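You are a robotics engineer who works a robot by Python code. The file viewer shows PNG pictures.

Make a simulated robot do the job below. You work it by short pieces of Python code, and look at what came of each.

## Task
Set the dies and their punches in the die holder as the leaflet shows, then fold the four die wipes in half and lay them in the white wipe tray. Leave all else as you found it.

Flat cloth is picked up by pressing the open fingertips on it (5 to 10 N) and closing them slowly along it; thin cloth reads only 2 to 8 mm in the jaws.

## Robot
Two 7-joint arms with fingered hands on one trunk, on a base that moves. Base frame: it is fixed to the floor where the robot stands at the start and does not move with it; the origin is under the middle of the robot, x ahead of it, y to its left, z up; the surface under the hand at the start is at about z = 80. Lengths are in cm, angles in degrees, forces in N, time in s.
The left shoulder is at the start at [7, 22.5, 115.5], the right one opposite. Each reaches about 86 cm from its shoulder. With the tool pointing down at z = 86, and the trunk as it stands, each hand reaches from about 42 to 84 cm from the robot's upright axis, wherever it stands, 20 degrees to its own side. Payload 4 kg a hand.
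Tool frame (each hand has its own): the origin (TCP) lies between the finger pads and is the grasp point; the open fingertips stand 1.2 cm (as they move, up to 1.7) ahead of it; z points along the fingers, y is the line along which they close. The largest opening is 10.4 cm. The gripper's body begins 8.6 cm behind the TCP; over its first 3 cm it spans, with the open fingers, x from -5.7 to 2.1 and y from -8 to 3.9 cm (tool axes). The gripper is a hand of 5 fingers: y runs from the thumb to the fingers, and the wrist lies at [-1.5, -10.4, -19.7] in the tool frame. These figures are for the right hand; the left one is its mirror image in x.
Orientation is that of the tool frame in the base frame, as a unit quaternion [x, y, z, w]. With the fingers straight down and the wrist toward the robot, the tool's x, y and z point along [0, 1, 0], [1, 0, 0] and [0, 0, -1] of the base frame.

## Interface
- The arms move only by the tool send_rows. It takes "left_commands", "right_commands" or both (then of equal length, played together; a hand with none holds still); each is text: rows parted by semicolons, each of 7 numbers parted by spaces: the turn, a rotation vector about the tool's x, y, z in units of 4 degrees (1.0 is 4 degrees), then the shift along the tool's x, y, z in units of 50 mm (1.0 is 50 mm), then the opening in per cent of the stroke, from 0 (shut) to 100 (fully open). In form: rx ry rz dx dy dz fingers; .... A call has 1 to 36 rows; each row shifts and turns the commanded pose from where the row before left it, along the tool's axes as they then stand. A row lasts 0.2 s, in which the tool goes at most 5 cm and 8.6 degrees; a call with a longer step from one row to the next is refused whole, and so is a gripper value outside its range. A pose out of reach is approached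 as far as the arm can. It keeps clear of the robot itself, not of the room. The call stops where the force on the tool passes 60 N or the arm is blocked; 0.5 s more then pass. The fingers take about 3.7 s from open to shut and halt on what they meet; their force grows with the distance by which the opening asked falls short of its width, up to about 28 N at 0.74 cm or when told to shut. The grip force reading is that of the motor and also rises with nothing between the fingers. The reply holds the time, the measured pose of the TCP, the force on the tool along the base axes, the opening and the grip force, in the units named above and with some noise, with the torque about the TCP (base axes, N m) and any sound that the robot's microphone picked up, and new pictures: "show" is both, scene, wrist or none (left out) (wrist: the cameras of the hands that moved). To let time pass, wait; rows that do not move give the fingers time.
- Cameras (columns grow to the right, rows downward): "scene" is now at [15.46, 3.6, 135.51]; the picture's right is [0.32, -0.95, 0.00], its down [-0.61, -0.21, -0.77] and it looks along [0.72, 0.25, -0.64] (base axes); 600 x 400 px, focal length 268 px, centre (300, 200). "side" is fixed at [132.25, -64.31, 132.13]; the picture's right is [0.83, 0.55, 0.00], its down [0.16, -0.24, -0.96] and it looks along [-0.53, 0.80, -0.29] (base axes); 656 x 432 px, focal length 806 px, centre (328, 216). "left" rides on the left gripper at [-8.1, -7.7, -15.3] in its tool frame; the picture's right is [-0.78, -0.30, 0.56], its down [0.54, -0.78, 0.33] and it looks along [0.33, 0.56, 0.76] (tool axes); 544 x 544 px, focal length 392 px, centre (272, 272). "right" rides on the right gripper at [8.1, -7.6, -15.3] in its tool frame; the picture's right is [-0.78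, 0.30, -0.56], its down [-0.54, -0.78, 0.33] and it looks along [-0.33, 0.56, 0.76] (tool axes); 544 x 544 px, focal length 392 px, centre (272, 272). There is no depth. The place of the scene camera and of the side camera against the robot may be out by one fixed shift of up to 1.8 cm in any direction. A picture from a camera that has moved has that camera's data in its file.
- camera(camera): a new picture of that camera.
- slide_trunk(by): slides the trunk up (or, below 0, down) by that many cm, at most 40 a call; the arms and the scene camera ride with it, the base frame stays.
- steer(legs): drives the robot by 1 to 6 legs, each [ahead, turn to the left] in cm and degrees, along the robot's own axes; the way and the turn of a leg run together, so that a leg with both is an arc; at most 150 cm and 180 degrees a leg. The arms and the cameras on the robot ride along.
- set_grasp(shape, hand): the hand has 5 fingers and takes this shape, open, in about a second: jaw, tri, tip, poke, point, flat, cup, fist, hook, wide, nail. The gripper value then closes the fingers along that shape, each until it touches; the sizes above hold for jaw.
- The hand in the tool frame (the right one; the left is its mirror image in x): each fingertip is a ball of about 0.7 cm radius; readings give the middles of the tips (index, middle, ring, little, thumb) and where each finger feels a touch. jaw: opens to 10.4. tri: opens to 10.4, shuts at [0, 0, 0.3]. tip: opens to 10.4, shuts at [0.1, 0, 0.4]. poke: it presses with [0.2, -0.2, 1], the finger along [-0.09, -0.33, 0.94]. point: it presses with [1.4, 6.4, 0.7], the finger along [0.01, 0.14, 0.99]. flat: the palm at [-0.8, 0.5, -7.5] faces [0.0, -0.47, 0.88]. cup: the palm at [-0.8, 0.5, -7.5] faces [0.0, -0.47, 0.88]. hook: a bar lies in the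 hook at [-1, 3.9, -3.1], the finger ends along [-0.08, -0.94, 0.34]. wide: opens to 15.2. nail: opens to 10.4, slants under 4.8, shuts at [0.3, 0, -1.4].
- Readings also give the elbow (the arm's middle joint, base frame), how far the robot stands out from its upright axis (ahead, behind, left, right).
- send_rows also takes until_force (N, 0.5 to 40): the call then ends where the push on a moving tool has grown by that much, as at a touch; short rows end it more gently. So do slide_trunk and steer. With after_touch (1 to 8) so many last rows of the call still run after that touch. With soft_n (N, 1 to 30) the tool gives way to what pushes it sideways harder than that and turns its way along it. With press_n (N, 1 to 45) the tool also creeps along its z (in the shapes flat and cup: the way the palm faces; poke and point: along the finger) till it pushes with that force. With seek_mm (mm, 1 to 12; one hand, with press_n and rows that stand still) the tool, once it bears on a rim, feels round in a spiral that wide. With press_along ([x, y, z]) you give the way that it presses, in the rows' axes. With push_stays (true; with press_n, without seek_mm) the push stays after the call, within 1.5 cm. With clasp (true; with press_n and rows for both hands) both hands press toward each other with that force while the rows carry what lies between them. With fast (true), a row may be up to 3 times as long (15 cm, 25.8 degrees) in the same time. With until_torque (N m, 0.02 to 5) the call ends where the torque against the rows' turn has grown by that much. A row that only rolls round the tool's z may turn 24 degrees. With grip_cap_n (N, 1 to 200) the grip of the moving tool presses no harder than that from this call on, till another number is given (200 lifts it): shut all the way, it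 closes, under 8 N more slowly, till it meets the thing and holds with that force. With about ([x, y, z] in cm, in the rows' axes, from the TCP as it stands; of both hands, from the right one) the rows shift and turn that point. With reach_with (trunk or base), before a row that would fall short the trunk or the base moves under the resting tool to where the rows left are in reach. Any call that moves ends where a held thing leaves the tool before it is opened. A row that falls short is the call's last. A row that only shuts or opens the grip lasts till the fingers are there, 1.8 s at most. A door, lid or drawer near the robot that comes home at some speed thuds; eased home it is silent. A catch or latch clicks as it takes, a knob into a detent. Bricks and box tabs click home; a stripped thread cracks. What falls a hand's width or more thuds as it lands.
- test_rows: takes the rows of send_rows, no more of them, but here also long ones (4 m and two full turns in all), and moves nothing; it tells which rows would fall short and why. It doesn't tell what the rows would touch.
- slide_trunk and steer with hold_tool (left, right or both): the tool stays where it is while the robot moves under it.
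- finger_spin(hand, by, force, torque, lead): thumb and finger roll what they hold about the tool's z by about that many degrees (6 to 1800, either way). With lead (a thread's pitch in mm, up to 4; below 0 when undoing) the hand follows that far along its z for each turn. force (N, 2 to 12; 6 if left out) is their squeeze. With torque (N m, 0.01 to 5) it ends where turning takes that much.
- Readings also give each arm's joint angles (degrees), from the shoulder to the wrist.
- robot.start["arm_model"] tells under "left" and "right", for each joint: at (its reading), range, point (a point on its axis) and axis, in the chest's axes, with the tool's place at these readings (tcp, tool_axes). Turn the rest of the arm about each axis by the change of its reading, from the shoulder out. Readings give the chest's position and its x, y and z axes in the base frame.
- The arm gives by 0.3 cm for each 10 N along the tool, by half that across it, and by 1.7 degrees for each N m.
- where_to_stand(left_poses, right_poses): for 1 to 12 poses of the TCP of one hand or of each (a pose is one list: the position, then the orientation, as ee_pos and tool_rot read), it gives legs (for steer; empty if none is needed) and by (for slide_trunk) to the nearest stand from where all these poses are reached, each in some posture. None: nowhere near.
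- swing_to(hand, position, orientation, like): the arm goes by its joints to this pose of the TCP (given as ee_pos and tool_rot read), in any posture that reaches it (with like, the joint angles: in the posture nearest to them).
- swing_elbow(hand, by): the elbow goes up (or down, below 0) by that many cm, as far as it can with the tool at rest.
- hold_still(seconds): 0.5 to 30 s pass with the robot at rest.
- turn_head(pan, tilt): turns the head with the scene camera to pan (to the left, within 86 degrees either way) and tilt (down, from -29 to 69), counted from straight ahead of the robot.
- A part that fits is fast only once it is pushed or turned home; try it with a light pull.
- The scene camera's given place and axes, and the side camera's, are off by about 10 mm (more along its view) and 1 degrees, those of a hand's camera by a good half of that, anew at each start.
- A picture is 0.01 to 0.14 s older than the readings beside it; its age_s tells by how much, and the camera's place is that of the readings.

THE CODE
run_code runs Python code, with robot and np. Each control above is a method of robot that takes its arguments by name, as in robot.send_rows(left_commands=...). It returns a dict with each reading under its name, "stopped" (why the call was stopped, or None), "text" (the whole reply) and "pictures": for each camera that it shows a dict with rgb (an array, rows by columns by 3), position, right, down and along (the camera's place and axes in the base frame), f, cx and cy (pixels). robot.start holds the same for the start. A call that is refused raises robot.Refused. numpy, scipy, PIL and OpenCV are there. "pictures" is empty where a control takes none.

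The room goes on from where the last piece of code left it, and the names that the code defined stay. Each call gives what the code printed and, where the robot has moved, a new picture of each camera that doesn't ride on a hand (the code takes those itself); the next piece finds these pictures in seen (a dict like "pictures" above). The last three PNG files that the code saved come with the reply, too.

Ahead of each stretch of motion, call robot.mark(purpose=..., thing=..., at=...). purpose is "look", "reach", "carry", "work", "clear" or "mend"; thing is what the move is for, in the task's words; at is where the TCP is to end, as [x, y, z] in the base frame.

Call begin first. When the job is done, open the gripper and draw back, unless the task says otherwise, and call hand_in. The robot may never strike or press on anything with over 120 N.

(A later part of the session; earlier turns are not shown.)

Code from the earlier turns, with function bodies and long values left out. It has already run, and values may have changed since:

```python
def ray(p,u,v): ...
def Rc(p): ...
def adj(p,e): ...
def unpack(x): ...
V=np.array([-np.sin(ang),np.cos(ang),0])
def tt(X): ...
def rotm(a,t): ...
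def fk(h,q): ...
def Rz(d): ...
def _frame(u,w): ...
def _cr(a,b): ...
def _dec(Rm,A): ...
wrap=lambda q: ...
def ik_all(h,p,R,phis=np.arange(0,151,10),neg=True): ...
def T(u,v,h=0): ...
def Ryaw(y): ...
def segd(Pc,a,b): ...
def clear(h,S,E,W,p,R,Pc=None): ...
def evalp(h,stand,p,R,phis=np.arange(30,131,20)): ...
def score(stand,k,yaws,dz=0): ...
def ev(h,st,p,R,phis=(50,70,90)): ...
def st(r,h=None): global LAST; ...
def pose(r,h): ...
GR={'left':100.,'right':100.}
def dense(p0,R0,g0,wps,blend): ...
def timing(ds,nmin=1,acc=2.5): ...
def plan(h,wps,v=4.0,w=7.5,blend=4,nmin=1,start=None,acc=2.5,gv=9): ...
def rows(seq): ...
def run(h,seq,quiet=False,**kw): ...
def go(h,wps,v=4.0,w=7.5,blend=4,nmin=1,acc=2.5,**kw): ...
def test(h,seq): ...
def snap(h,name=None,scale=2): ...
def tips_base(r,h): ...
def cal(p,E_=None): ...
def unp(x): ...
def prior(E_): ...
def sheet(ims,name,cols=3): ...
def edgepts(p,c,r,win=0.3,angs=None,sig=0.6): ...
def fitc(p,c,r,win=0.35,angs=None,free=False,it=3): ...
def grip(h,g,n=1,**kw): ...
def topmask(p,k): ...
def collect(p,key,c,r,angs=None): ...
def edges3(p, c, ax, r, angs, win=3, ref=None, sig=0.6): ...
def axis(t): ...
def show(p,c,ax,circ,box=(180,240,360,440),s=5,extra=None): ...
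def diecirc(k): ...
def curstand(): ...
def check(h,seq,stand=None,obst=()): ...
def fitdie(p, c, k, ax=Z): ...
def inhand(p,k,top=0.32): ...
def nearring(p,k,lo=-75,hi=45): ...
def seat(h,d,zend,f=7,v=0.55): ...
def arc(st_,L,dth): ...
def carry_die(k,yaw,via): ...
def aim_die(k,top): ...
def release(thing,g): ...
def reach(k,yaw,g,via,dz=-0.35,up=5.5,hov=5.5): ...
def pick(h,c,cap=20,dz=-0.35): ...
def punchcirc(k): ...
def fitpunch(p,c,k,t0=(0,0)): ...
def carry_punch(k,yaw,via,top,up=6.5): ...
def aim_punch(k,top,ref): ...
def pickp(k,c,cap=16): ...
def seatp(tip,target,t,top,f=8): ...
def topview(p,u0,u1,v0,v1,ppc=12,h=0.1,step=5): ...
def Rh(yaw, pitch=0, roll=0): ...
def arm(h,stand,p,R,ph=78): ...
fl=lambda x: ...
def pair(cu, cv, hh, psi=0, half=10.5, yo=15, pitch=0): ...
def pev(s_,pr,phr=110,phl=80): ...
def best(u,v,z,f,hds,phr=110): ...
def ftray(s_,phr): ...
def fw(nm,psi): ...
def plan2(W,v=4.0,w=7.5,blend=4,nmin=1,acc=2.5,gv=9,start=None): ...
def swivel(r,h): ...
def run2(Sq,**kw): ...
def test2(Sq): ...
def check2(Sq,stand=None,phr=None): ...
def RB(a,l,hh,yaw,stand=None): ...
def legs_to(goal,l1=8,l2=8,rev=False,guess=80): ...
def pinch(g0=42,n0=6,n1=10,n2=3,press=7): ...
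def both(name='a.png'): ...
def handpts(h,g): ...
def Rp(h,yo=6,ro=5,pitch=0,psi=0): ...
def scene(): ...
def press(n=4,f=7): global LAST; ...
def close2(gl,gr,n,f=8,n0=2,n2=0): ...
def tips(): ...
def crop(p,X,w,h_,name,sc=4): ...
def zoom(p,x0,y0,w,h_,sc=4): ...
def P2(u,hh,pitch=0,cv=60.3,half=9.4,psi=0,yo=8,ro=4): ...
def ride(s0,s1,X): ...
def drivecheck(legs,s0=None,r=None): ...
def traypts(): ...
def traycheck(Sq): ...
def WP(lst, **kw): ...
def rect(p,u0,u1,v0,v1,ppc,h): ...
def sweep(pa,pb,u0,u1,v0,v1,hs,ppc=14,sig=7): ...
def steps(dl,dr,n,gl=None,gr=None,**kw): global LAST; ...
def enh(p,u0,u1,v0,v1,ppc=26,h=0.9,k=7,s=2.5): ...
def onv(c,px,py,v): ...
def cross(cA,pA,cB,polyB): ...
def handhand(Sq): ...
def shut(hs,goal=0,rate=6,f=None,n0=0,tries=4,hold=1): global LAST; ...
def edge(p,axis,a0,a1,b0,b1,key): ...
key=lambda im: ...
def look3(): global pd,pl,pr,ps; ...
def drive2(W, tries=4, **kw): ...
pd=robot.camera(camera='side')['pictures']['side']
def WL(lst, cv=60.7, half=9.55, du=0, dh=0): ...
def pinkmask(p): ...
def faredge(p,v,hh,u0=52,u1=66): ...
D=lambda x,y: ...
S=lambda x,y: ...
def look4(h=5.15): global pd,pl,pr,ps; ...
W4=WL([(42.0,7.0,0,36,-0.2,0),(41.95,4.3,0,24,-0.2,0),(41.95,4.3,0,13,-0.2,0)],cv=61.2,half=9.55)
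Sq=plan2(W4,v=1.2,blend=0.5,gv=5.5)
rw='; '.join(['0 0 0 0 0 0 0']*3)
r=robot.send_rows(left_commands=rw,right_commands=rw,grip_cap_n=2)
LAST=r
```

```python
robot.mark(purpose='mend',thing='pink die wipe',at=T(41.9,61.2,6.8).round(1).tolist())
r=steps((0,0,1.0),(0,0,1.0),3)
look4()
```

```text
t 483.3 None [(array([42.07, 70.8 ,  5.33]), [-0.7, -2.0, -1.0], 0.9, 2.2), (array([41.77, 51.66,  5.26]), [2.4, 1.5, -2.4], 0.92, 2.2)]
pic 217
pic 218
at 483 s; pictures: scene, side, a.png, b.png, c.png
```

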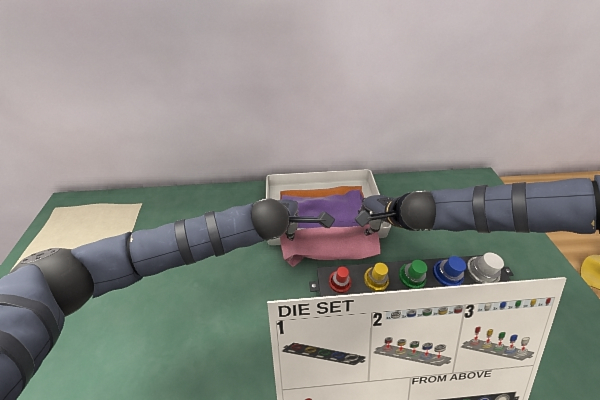

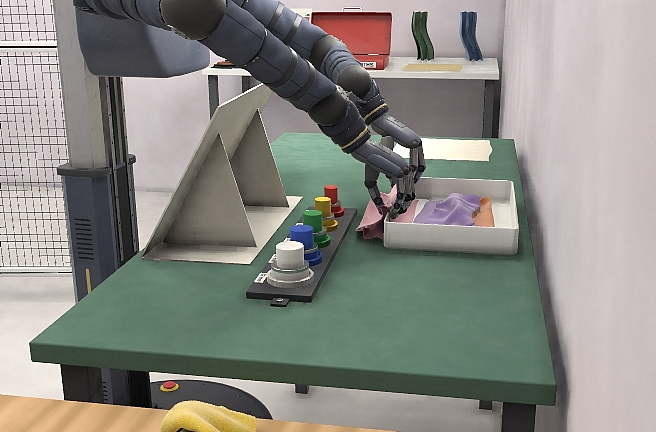

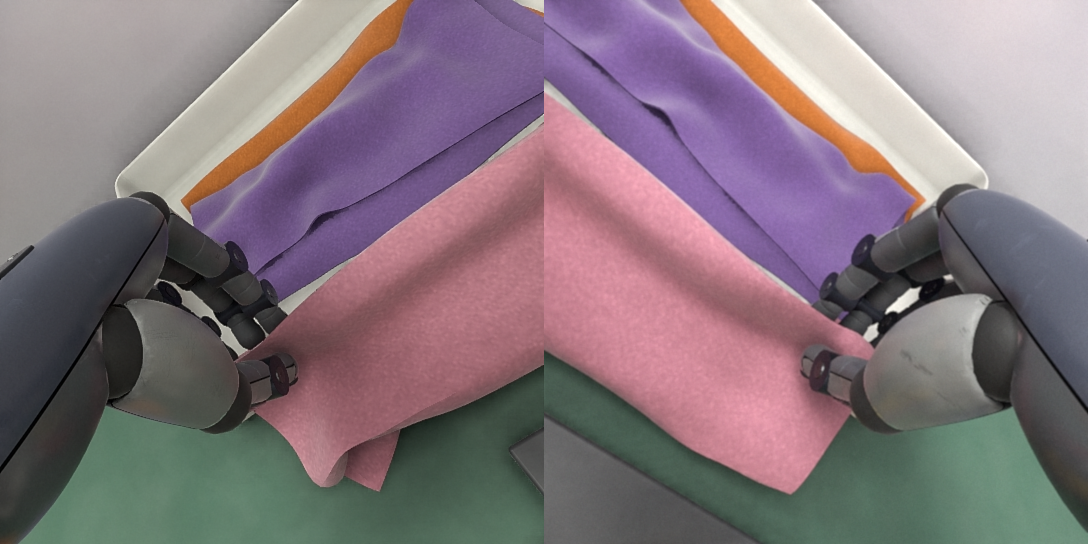

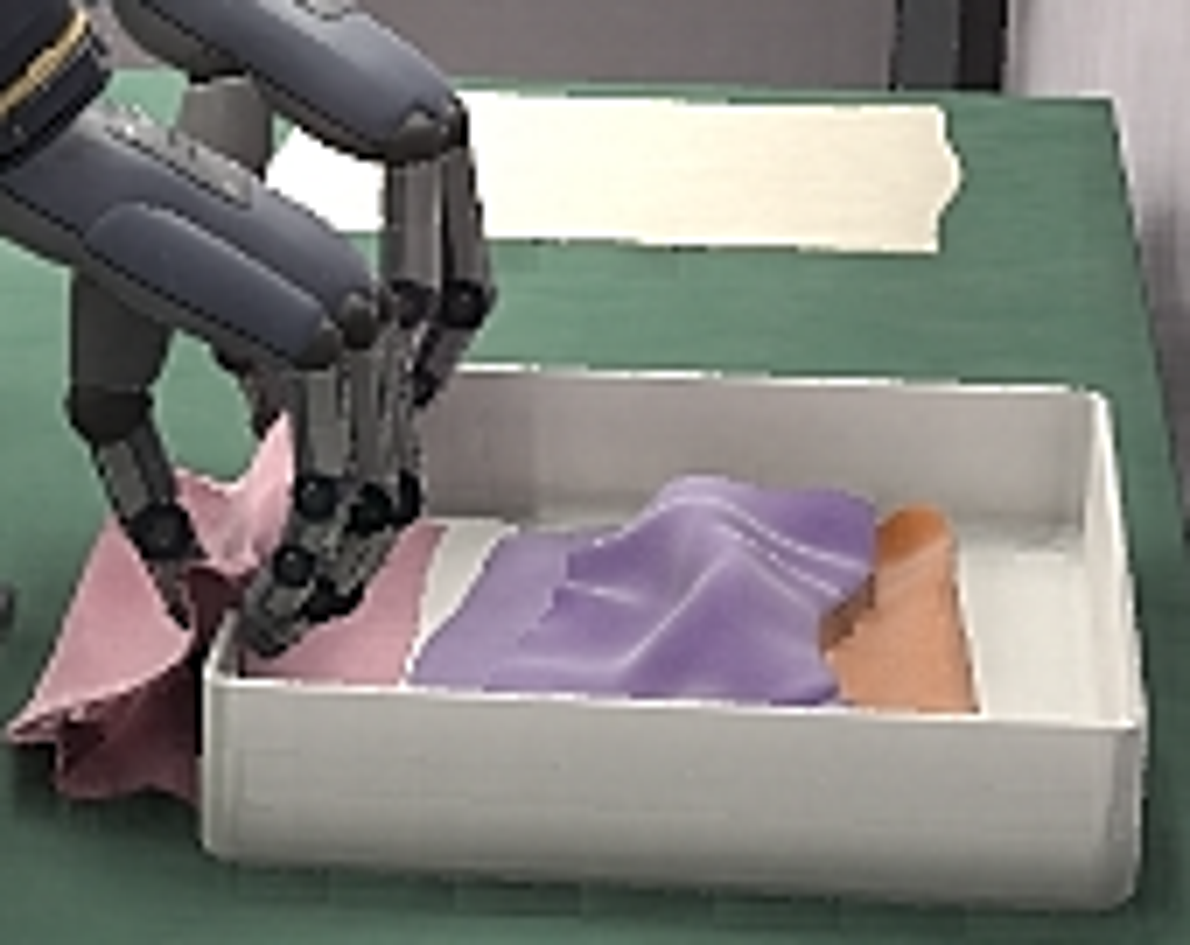

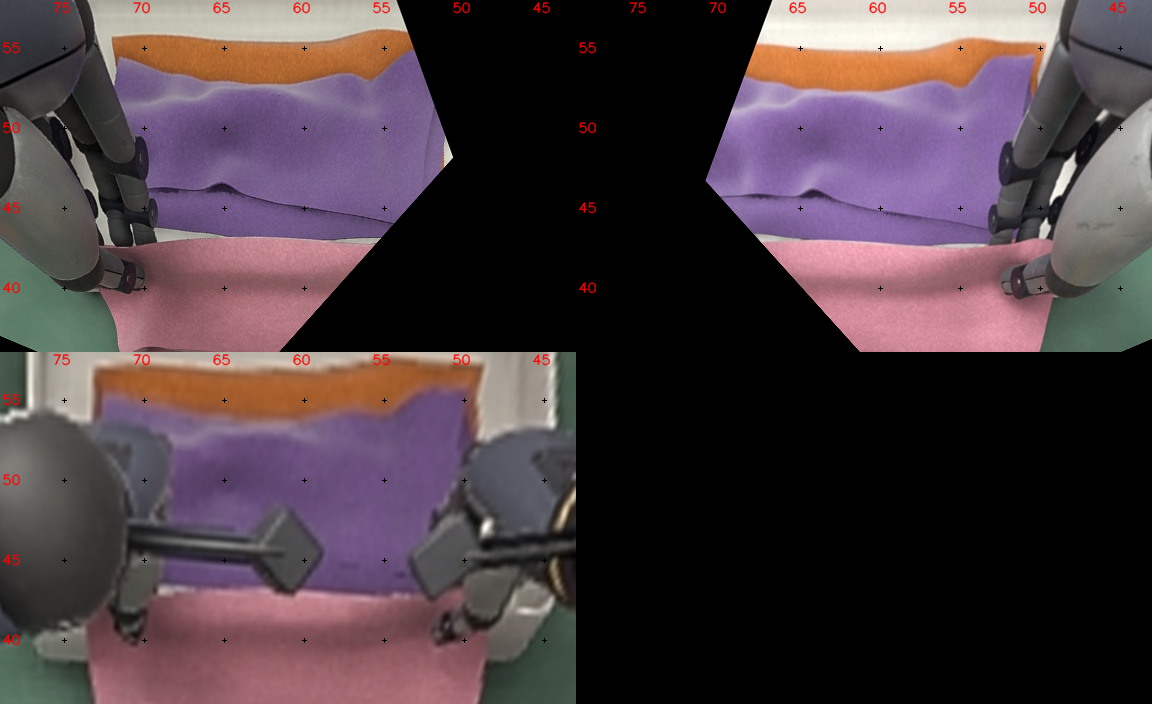

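```python
r=steps((0,0,0.6),(0,0,0.65),3)
r=steps((0,0,0.8),(0,0,0.8),5,grip_cap_n=6)
look4();tips()
```

```text
t 484.4 None [(array([42.11, 70.81,  5.91]), [-0.1, -1.5, -1.3], 0.88, 1.8), (array([41.69, 51.66,  5.95]), [0.3, 0.1, -3.0], 0.9, 2.0)]
t 485.9 None [(array([42.09, 70.78,  6.73]), [-0.5, -2.3, -1.9], 0.42, 5.6), (array([41.7 , 51.64,  6.72]), [0.8, -0.2, -3.8], 0.84, 6.4)]
pic 219
pic 220
left [array([42.77, 70.08,  6.36]), array([43.09, 71.71,  6.28]), array([42.96, 73.48,  6.47]), array([43.33, 75.03,  7.75]), array([41.51, 70.8 ,  6.53])]
right [array([42.52, 52.35,  6.47]), array([42.94, 50.74,  6.36]), array([42.69, 49.02,  6.53]), array([43.07, 47.37,  7.62]), array([40.95, 51.51,  6.54])]
at 486 s; pictures: scene, side, a.png, b.png, c.png
```

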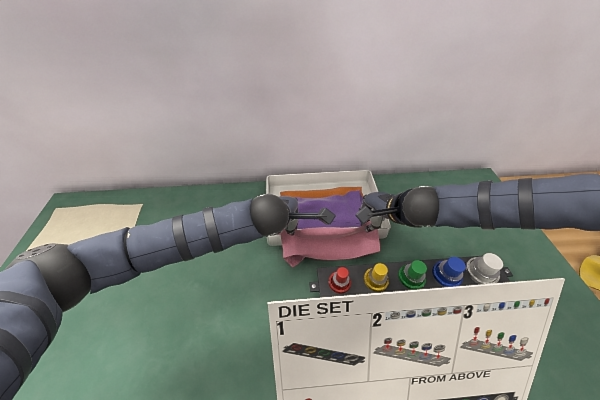

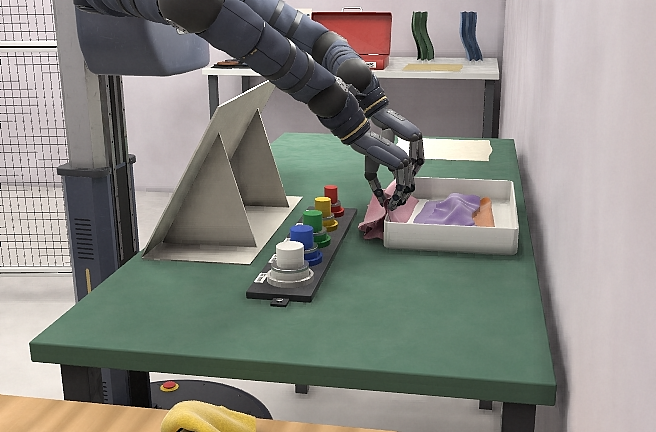

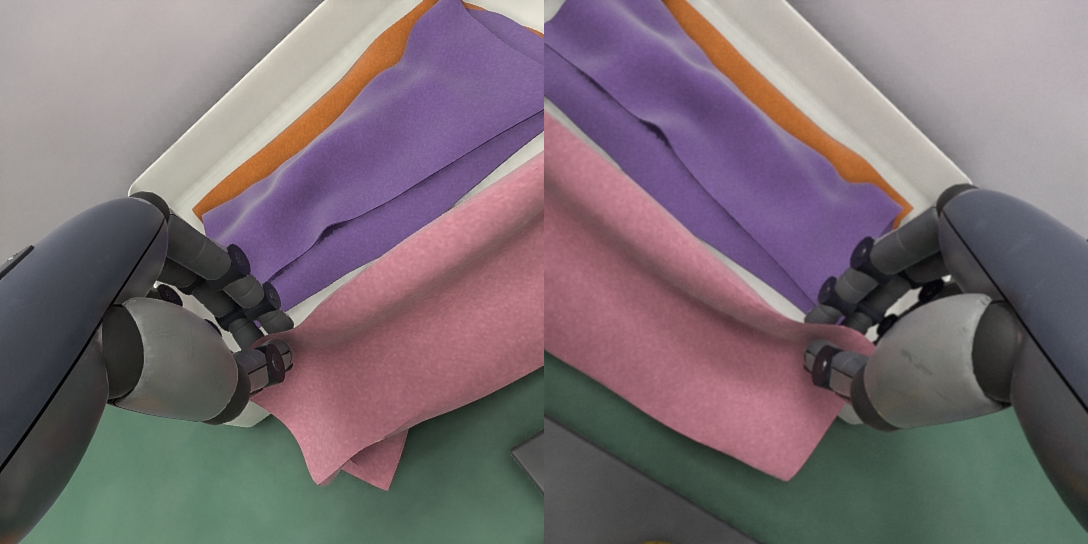

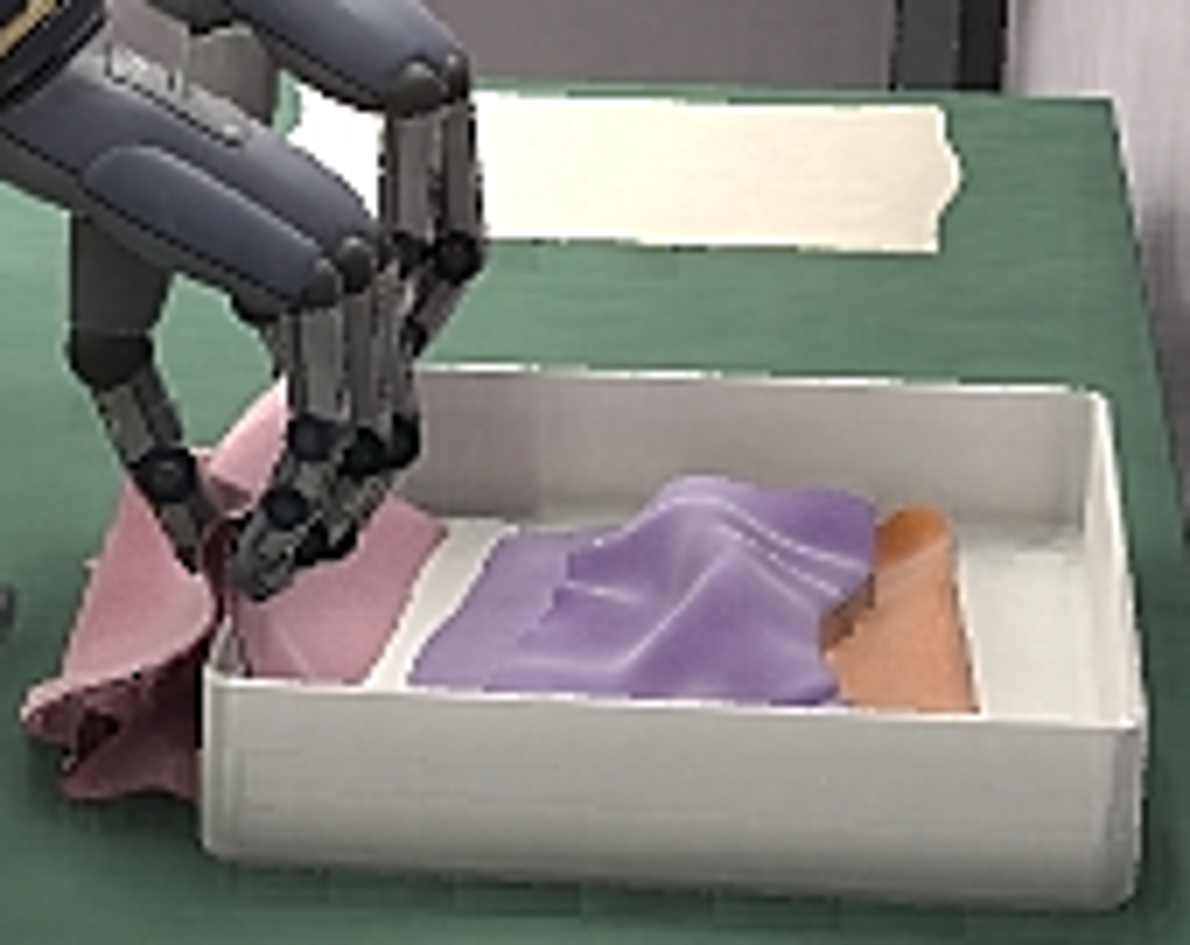

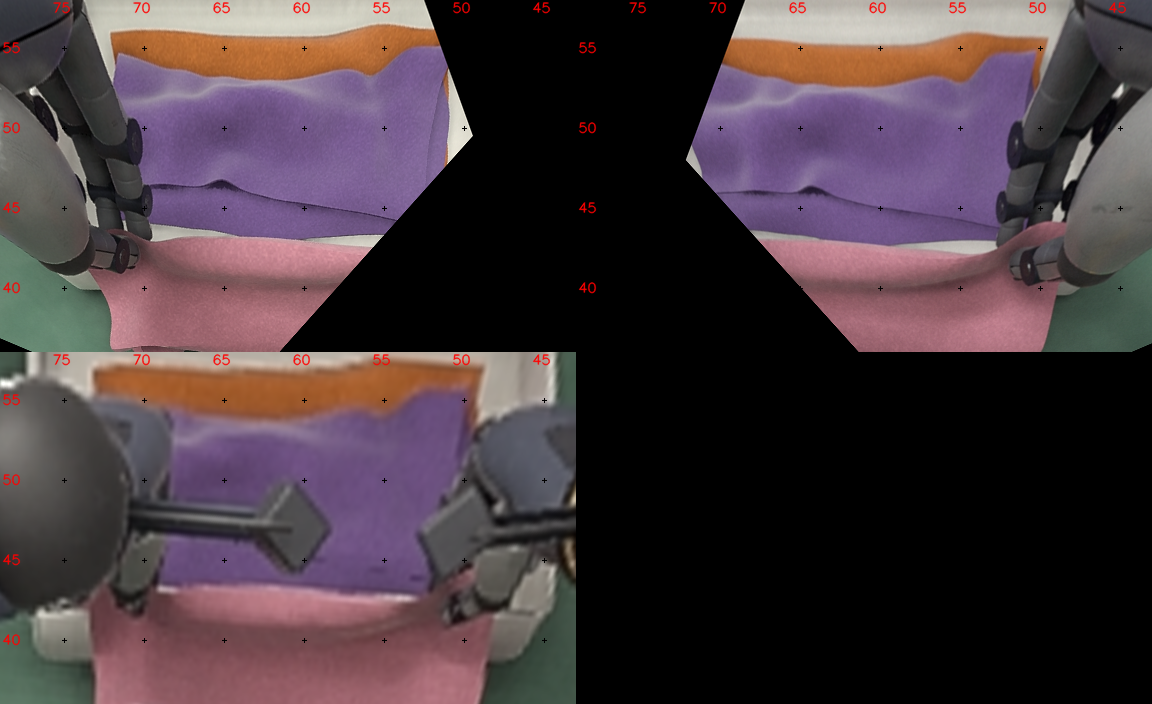

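```python
robot.mark(purpose='mend',thing='pink die wipe',at=T(43.3,61.2,8.4).round(1).tolist())
r=steps((0,0,0.3),(0,0,0.3),2,grip_cap_n=200)
W4=WL([(43.4,8.5,0,0,-0.2,0)],cv=61.2,half=9.55)
r=drive2(W4,v=1.0)
look4();tips()
```

```text
t 486.8 None [(array([42.  , 70.72,  7.01]), [0.1, -4.1, -1.1], 0.13, 27.9), (array([41.74, 51.68,  7.08]), [0.4, 0.9, -3.4], 0.32, 28.0)]
t 488.2 stop None base [5.66, 57.1, 18.0] chest [5.26, 56.96, 130.23]
  left [58.63, 77.69, 93.56] T [43.44 70.8   8.47] [0.611, 0.791, -0.019, 0.03] F [0.5, -3.2, -0.6] w 0.02 g 27.8 
    q [57.7, 24.8, -78.2, 95.2, 27.5, -71.2, 70.9] elbT [ 21.93 104.1   29.02]
  right [65.72, 59.97, 93.53] T [43.2  51.72  8.44] [0.493, 0.869, 0.023, -0.028] F [-1.3, 1.2, -3.0] w 0.21 g 28.2 
    q [90.8, 40.2, -122.7, 97.9, 42.4, -35.6, 78.4] elbT [16.09 27.16 44.41]
    left rows 5 err [ 0.02  0.06 -0.03] [-0.13  0.15  0.09] swivel,clear (70, 11.6)
    right rows 5 err [-0.03  0.06 -0.06] [ 0.19 -0.06  0.33] swivel,clear (114, 7.6)
pic 221
pic 222
left [array([44.06, 69.88,  8.13]), array([44.2 , 71.79,  8.07]), array([43.87, 73.62,  8.15]), array([44.36, 74.99,  9.36]), array([43.08, 70.71,  8.43])]
right [array([43.84, 52.81,  8.12]), array([44.24, 50.78,  8.1 ]), array([43.91, 49.09,  8.29]), array([44.3 , 47.5 ,  9.37]), array([43.  , 51.72,  8.23])]
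at 488 s; pictures: scene, side, a.png, b.png, c.png
```

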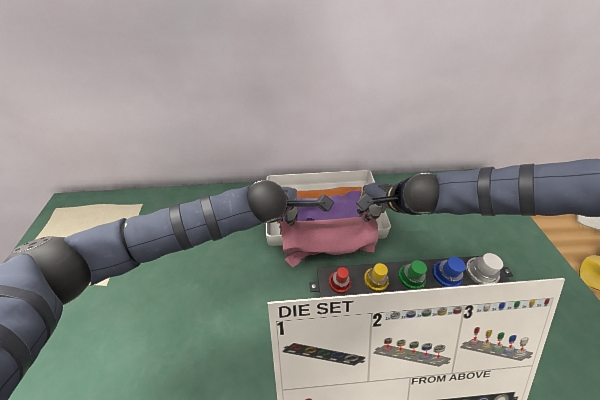

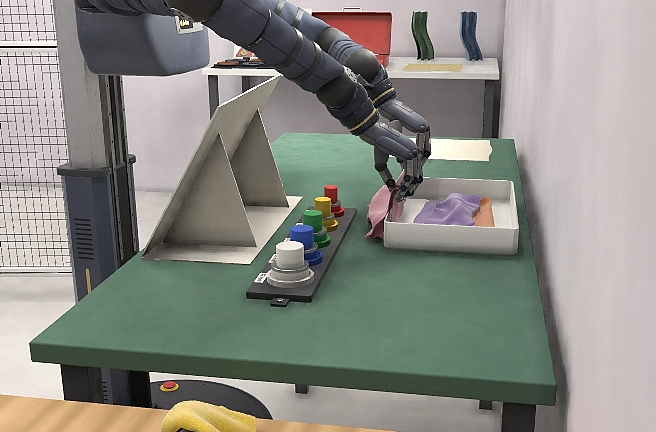

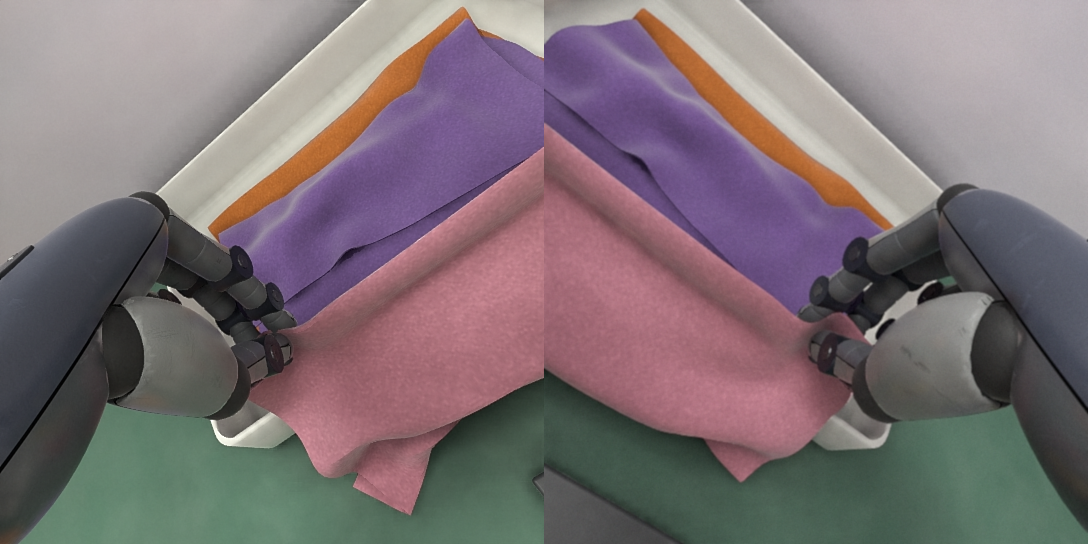

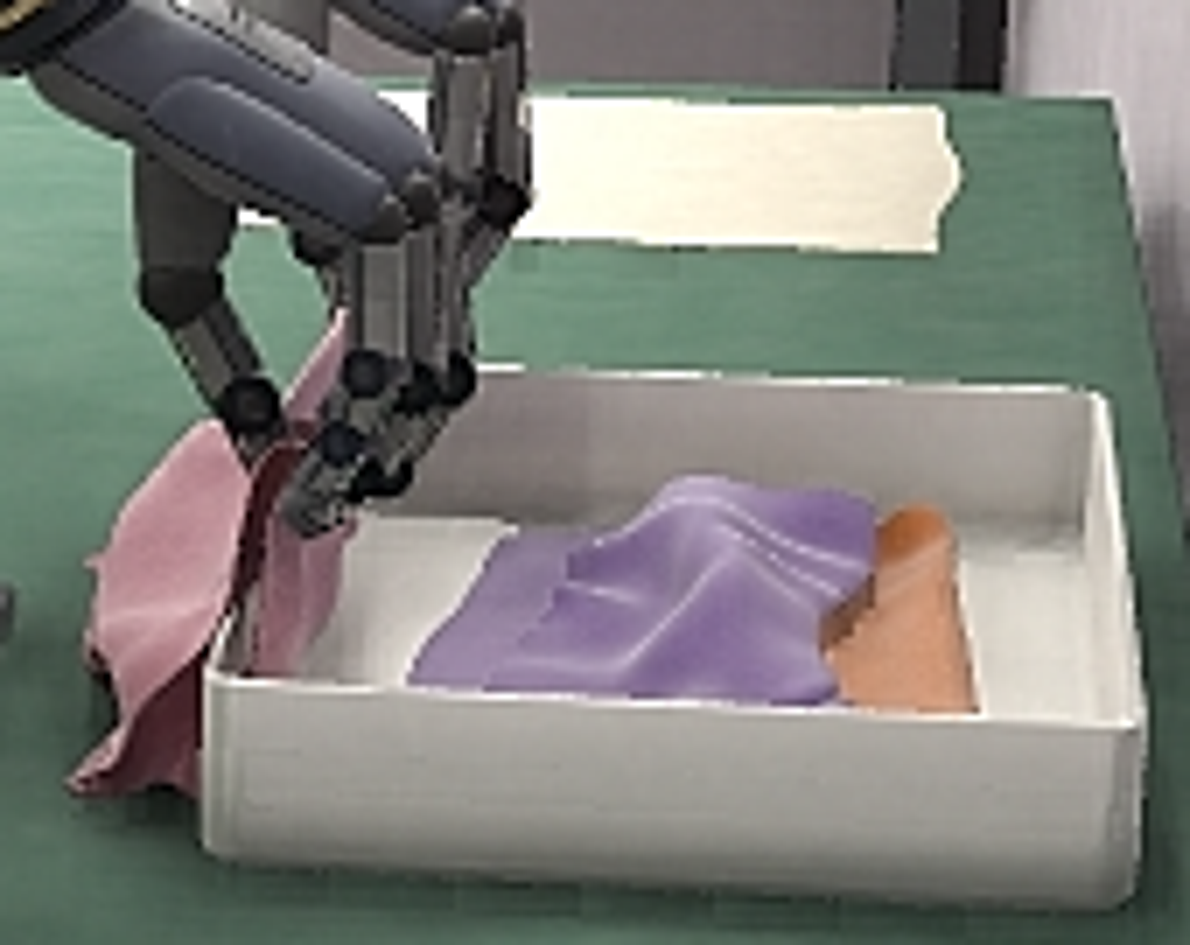

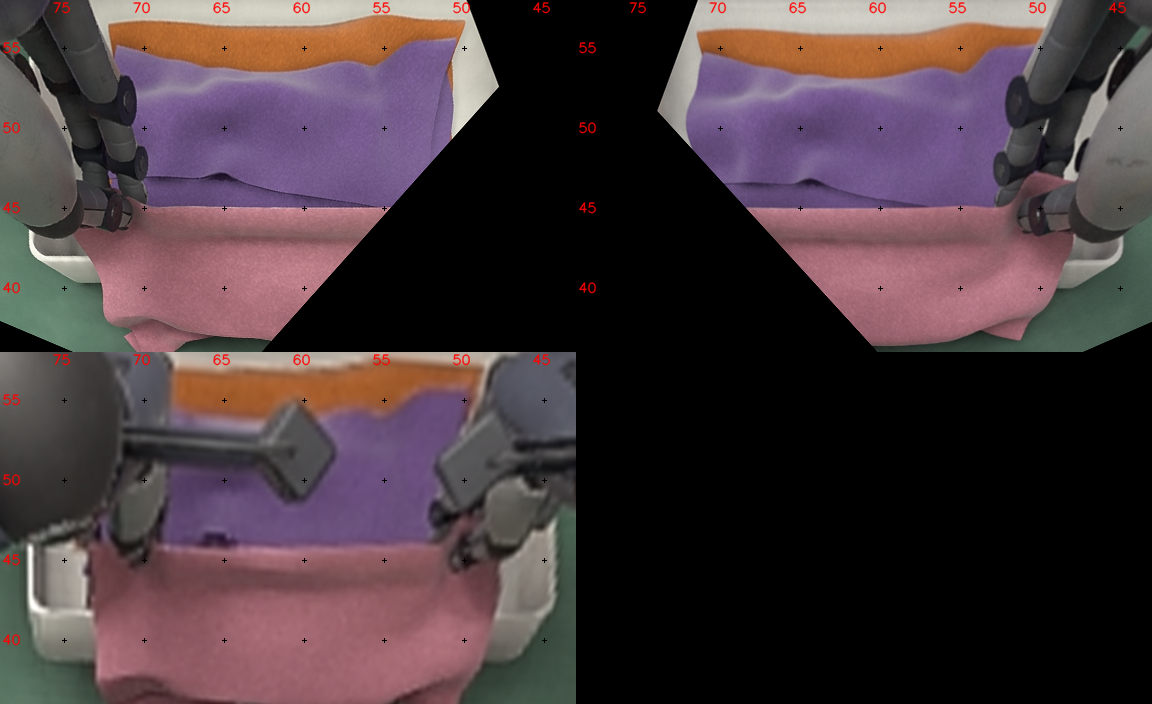

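```python
o,d=ray(cal(pd),355+350/7,125+525/7)
for v in (72.5,73.5): 
    t_=(v-tt(o)[1])/(d@V);print(tt(o+d*t_))
robot.mark(purpose='mend',thing='pink die wipe',at=T(44,61.2,8.5).round(1).tolist())
W4=WL([(44.0,6.8,0,0,-0.2,0)],cv=61.2,half=9.55)
r=drive2(W4,v=1.0)
W4=WL([(45.2,6.6,0,12,-0.2,0),(46.8,6.5,0,22,-0.2,0)],cv=61.2,half=9.55)
Sq=plan2(W4,v=0.8,gv=5,blend=0.5);traycheck(Sq)
r=drive2(W4,v=0.8,gv=5,blend=0.5)
look4();tips()
```

```text
[42.81 72.5   1.24]
[42.72 73.5   0.96]
t 489.8 stop None base [5.66, 57.1, 18.0] chest [5.25, 56.97, 130.23]
  left [59.17, 77.83, 91.85] T [43.99 70.73  6.76] [0.614, 0.788, -0.019, 0.03] F [1.7, -4.1, 0.6] w 0.02 g 27.9 
    q [56.5, 24.0, -78.6, 92.1, 26.6, -68.5, 70.0] elbT [ 21.74 103.64  28.41]
  right [66.26, 60.09, 91.87] T [43.74 51.62  6.78] [0.497, 0.867, 0.022, -0.028] F [-0.2, 2.1, -0.9] w 0.21 g 28.2 
    q [88.2, 39.1, -122.1, 95.0, 40.9, -34.8, 79.1] elbT [16.51 27.64 43.21]
    left rows 5 err [ 0.   -0.03 -0.04] [-0.13  0.13 -0.39] swivel,clear (70, 11.9)
    right rows 5 err [-0.04 -0.05 -0.02] [ 0.08  0.01 -0.18] swivel,clear (113, 6.9)
left tray clear (0.7, 0)
right tray clear (0.5, 0)
t 491.5 stop None base [5.66, 57.1, 18.0] chest [5.25, 56.95, 130.21]
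  left [61.75, 78.98, 91.65] T [46.81 70.8   6.56] [0.611, 0.791, -0.016, 0.033] F [1.0, -1.6, 0.8] w 2.02 g 0.0 
    q [58.2, 22.3, -78.8, 85.8, 28.2, -64.9, 68.0] elbT [ 22.39 102.61  29.01]
  right [68.9, 61.17, 91.63] T [46.59 51.61  6.54] [0.497, 0.867, 0.022, -0.028] F [1.0, -0.2, -2.9] w 2.18 g 0.1 
    q [89.3, 34.8, -124.4, 87.8, 46.6, -30.5, 75.9] elbT [18.08 29.59 43.71]
    left rows 7 err [-0.01  0.05  0.06] [-0.07 -0.33  0.11] swivel,clear (71, 13.8)
    right rows 7 err [ 0.01 -0.04  0.04] [ 0.08  0.01 -0.18] swivel,clear (117, 8.5)
pic 223
pic 224
left [array([48.55, 69.95,  6.18]), array([48.77, 71.62,  6.09]), array([49.06, 73.31,  6.26]), array([49.54, 74.84,  7.48]), array([44.93, 71.03,  6.24])]
right [array([48.27, 52.55,  6.2 ]), array([48.69, 50.79,  6.05]), array([48.91, 49.14,  6.36]), array([49.22, 47.53,  7.47]), array([44.61, 51.37,  6.26])]
at 492 s; pictures: scene, side, a.png, b.png, c.png
```

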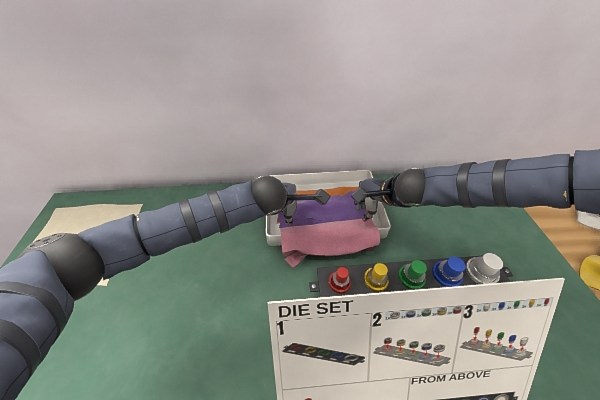

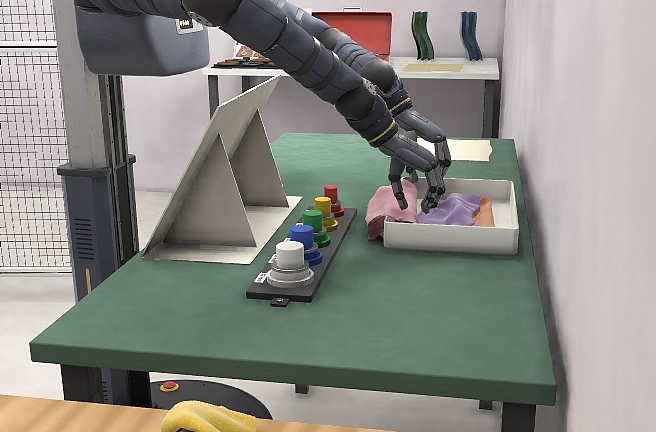

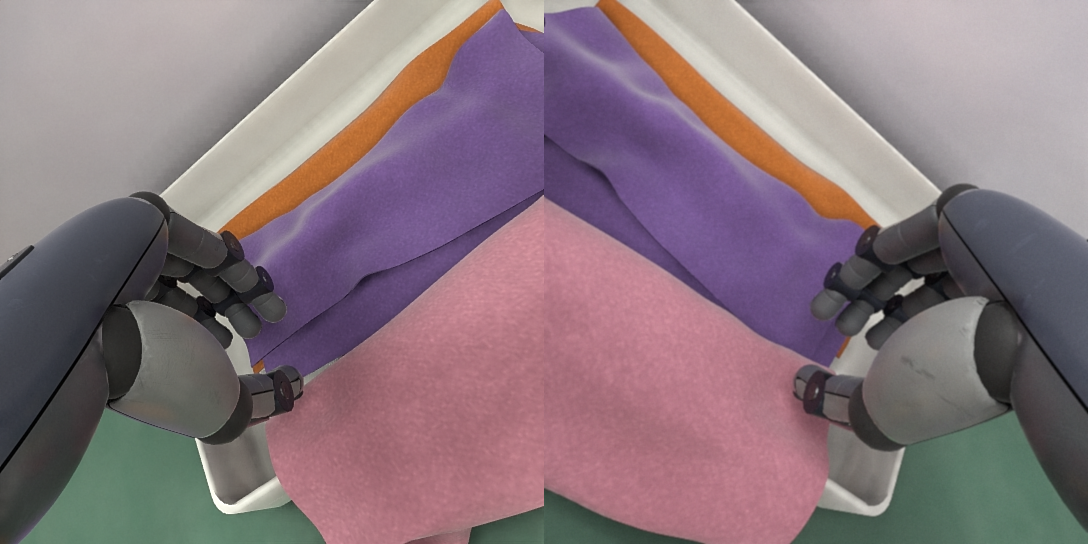

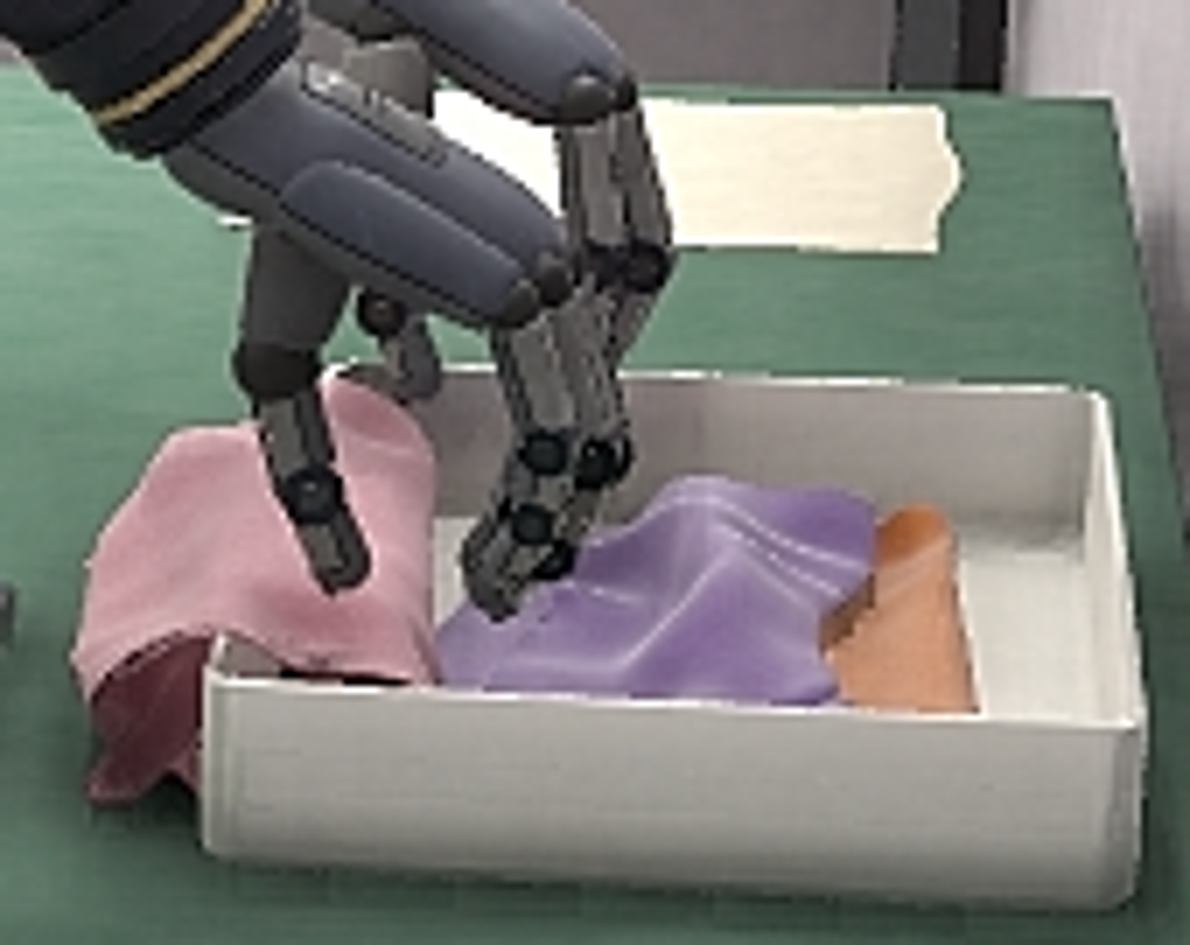

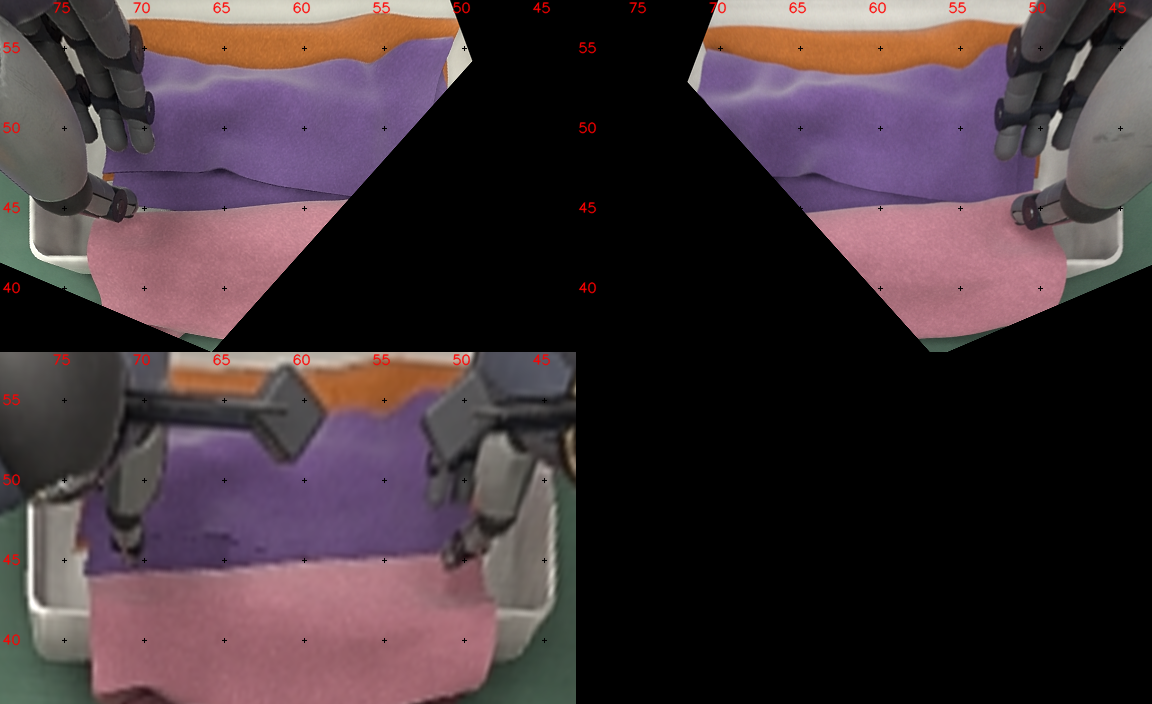

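```python
robot.mark(purpose='mend',thing='pink die wipe',at=T(41.9,61.2,4.4).round(1).tolist())
W4=WL([(45.8,7.9,0,21,-0.2,0),(42.0,7.9,0,19,-0.25,0),(42.0,4.35,0,18,-0.25,0)],cv=61.2,half=9.55)
Sq=plan2(W4,v=1.5,gv=5,blend=1.0);traycheck(Sq);check2(Sq)
r=drive2(W4,v=1.5,gv=5,blend=1.0)
rw='; '.join(['0 0 0 0 0 0 0']*4)
r=robot.send_rows(left_commands=rw,right_commands=rw,grip_cap_n=2);LAST=r;GR['left']=GR['right']=0
print(r['stopped'],[(tt(r[h+'_ee_pos']),r[h+'_wrist_force'],r[h+'_gripper_width'],r[h+'_grip_force']) for h in('left','right')])
look4();tips()
```

```text
left tray clear (0.2, 7)
right tray clear (0.5, 7)
left phi 71 reach max 49.6 margin 44 arm clear 10.3 hand clear (10.2, 6)
right phi 117 reach max 48.9 margin 20 arm clear 5.3 hand clear (10.0, 6)
hand-hand 1.1 rows 9
t 493.6 stop None base [5.66, 57.1, 18.0] chest [5.26, 56.97, 130.19]
  left [57.33, 77.1, 89.47] T [42.01 70.76  4.38] [0.611, 0.791, -0.018, 0.027] F [0.8, -1.8, 2.5] w 1.72 g 0.1 
    q [54.3, 24.3, -80.9, 93.6, 23.0, -68.5, 73.6] elbT [ 20.96 103.85  27.31]
  right [64.48, 59.34, 89.44] T [41.81 51.61  4.35] [0.494, 0.869, 0.019, -0.025] F [2.1, 0.7, -1.5] w 1.99 g 0.0 
    q [84.9, 39.9, -122.2, 96.7, 34.2, -35.5, 83.3] elbT [16.04 27.29 41.71]
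    left rows 9 err [0.01 0.01 0.03] [0.17 0.35 0.09] swivel,clear (70, 10.4)
    right rows 9 err [ 0.07 -0.01  0.  ] [-0.38 -0.13  0.23] swivel,clear (113, 4.8)
None [(array([42.18, 70.74,  4.54]), [2.0, -2.2, 4.8], 0.0, 2.1), (array([41.96, 51.61,  4.54]), [6.2, 2.1, -0.1], 0.0, 2.0)]
pic 225
pic 226
left [array([42.99, 69.89,  4.1 ]), array([43.16, 71.79,  4.1 ]), array([42.98, 73.45,  4.29]), array([43.01, 74.99,  5.52]), array([40.92, 70.87,  4.17])]
right [array([42.86, 52.35,  4.1 ]), array([42.82, 50.74,  3.8 ]), array([42.79, 48.92,  4.23]), array([42.75, 47.27,  5.44]), array([40.64, 51.55,  4.2 ])]
at 496 s; pictures: scene, side, a.png, b.png, c.png
```

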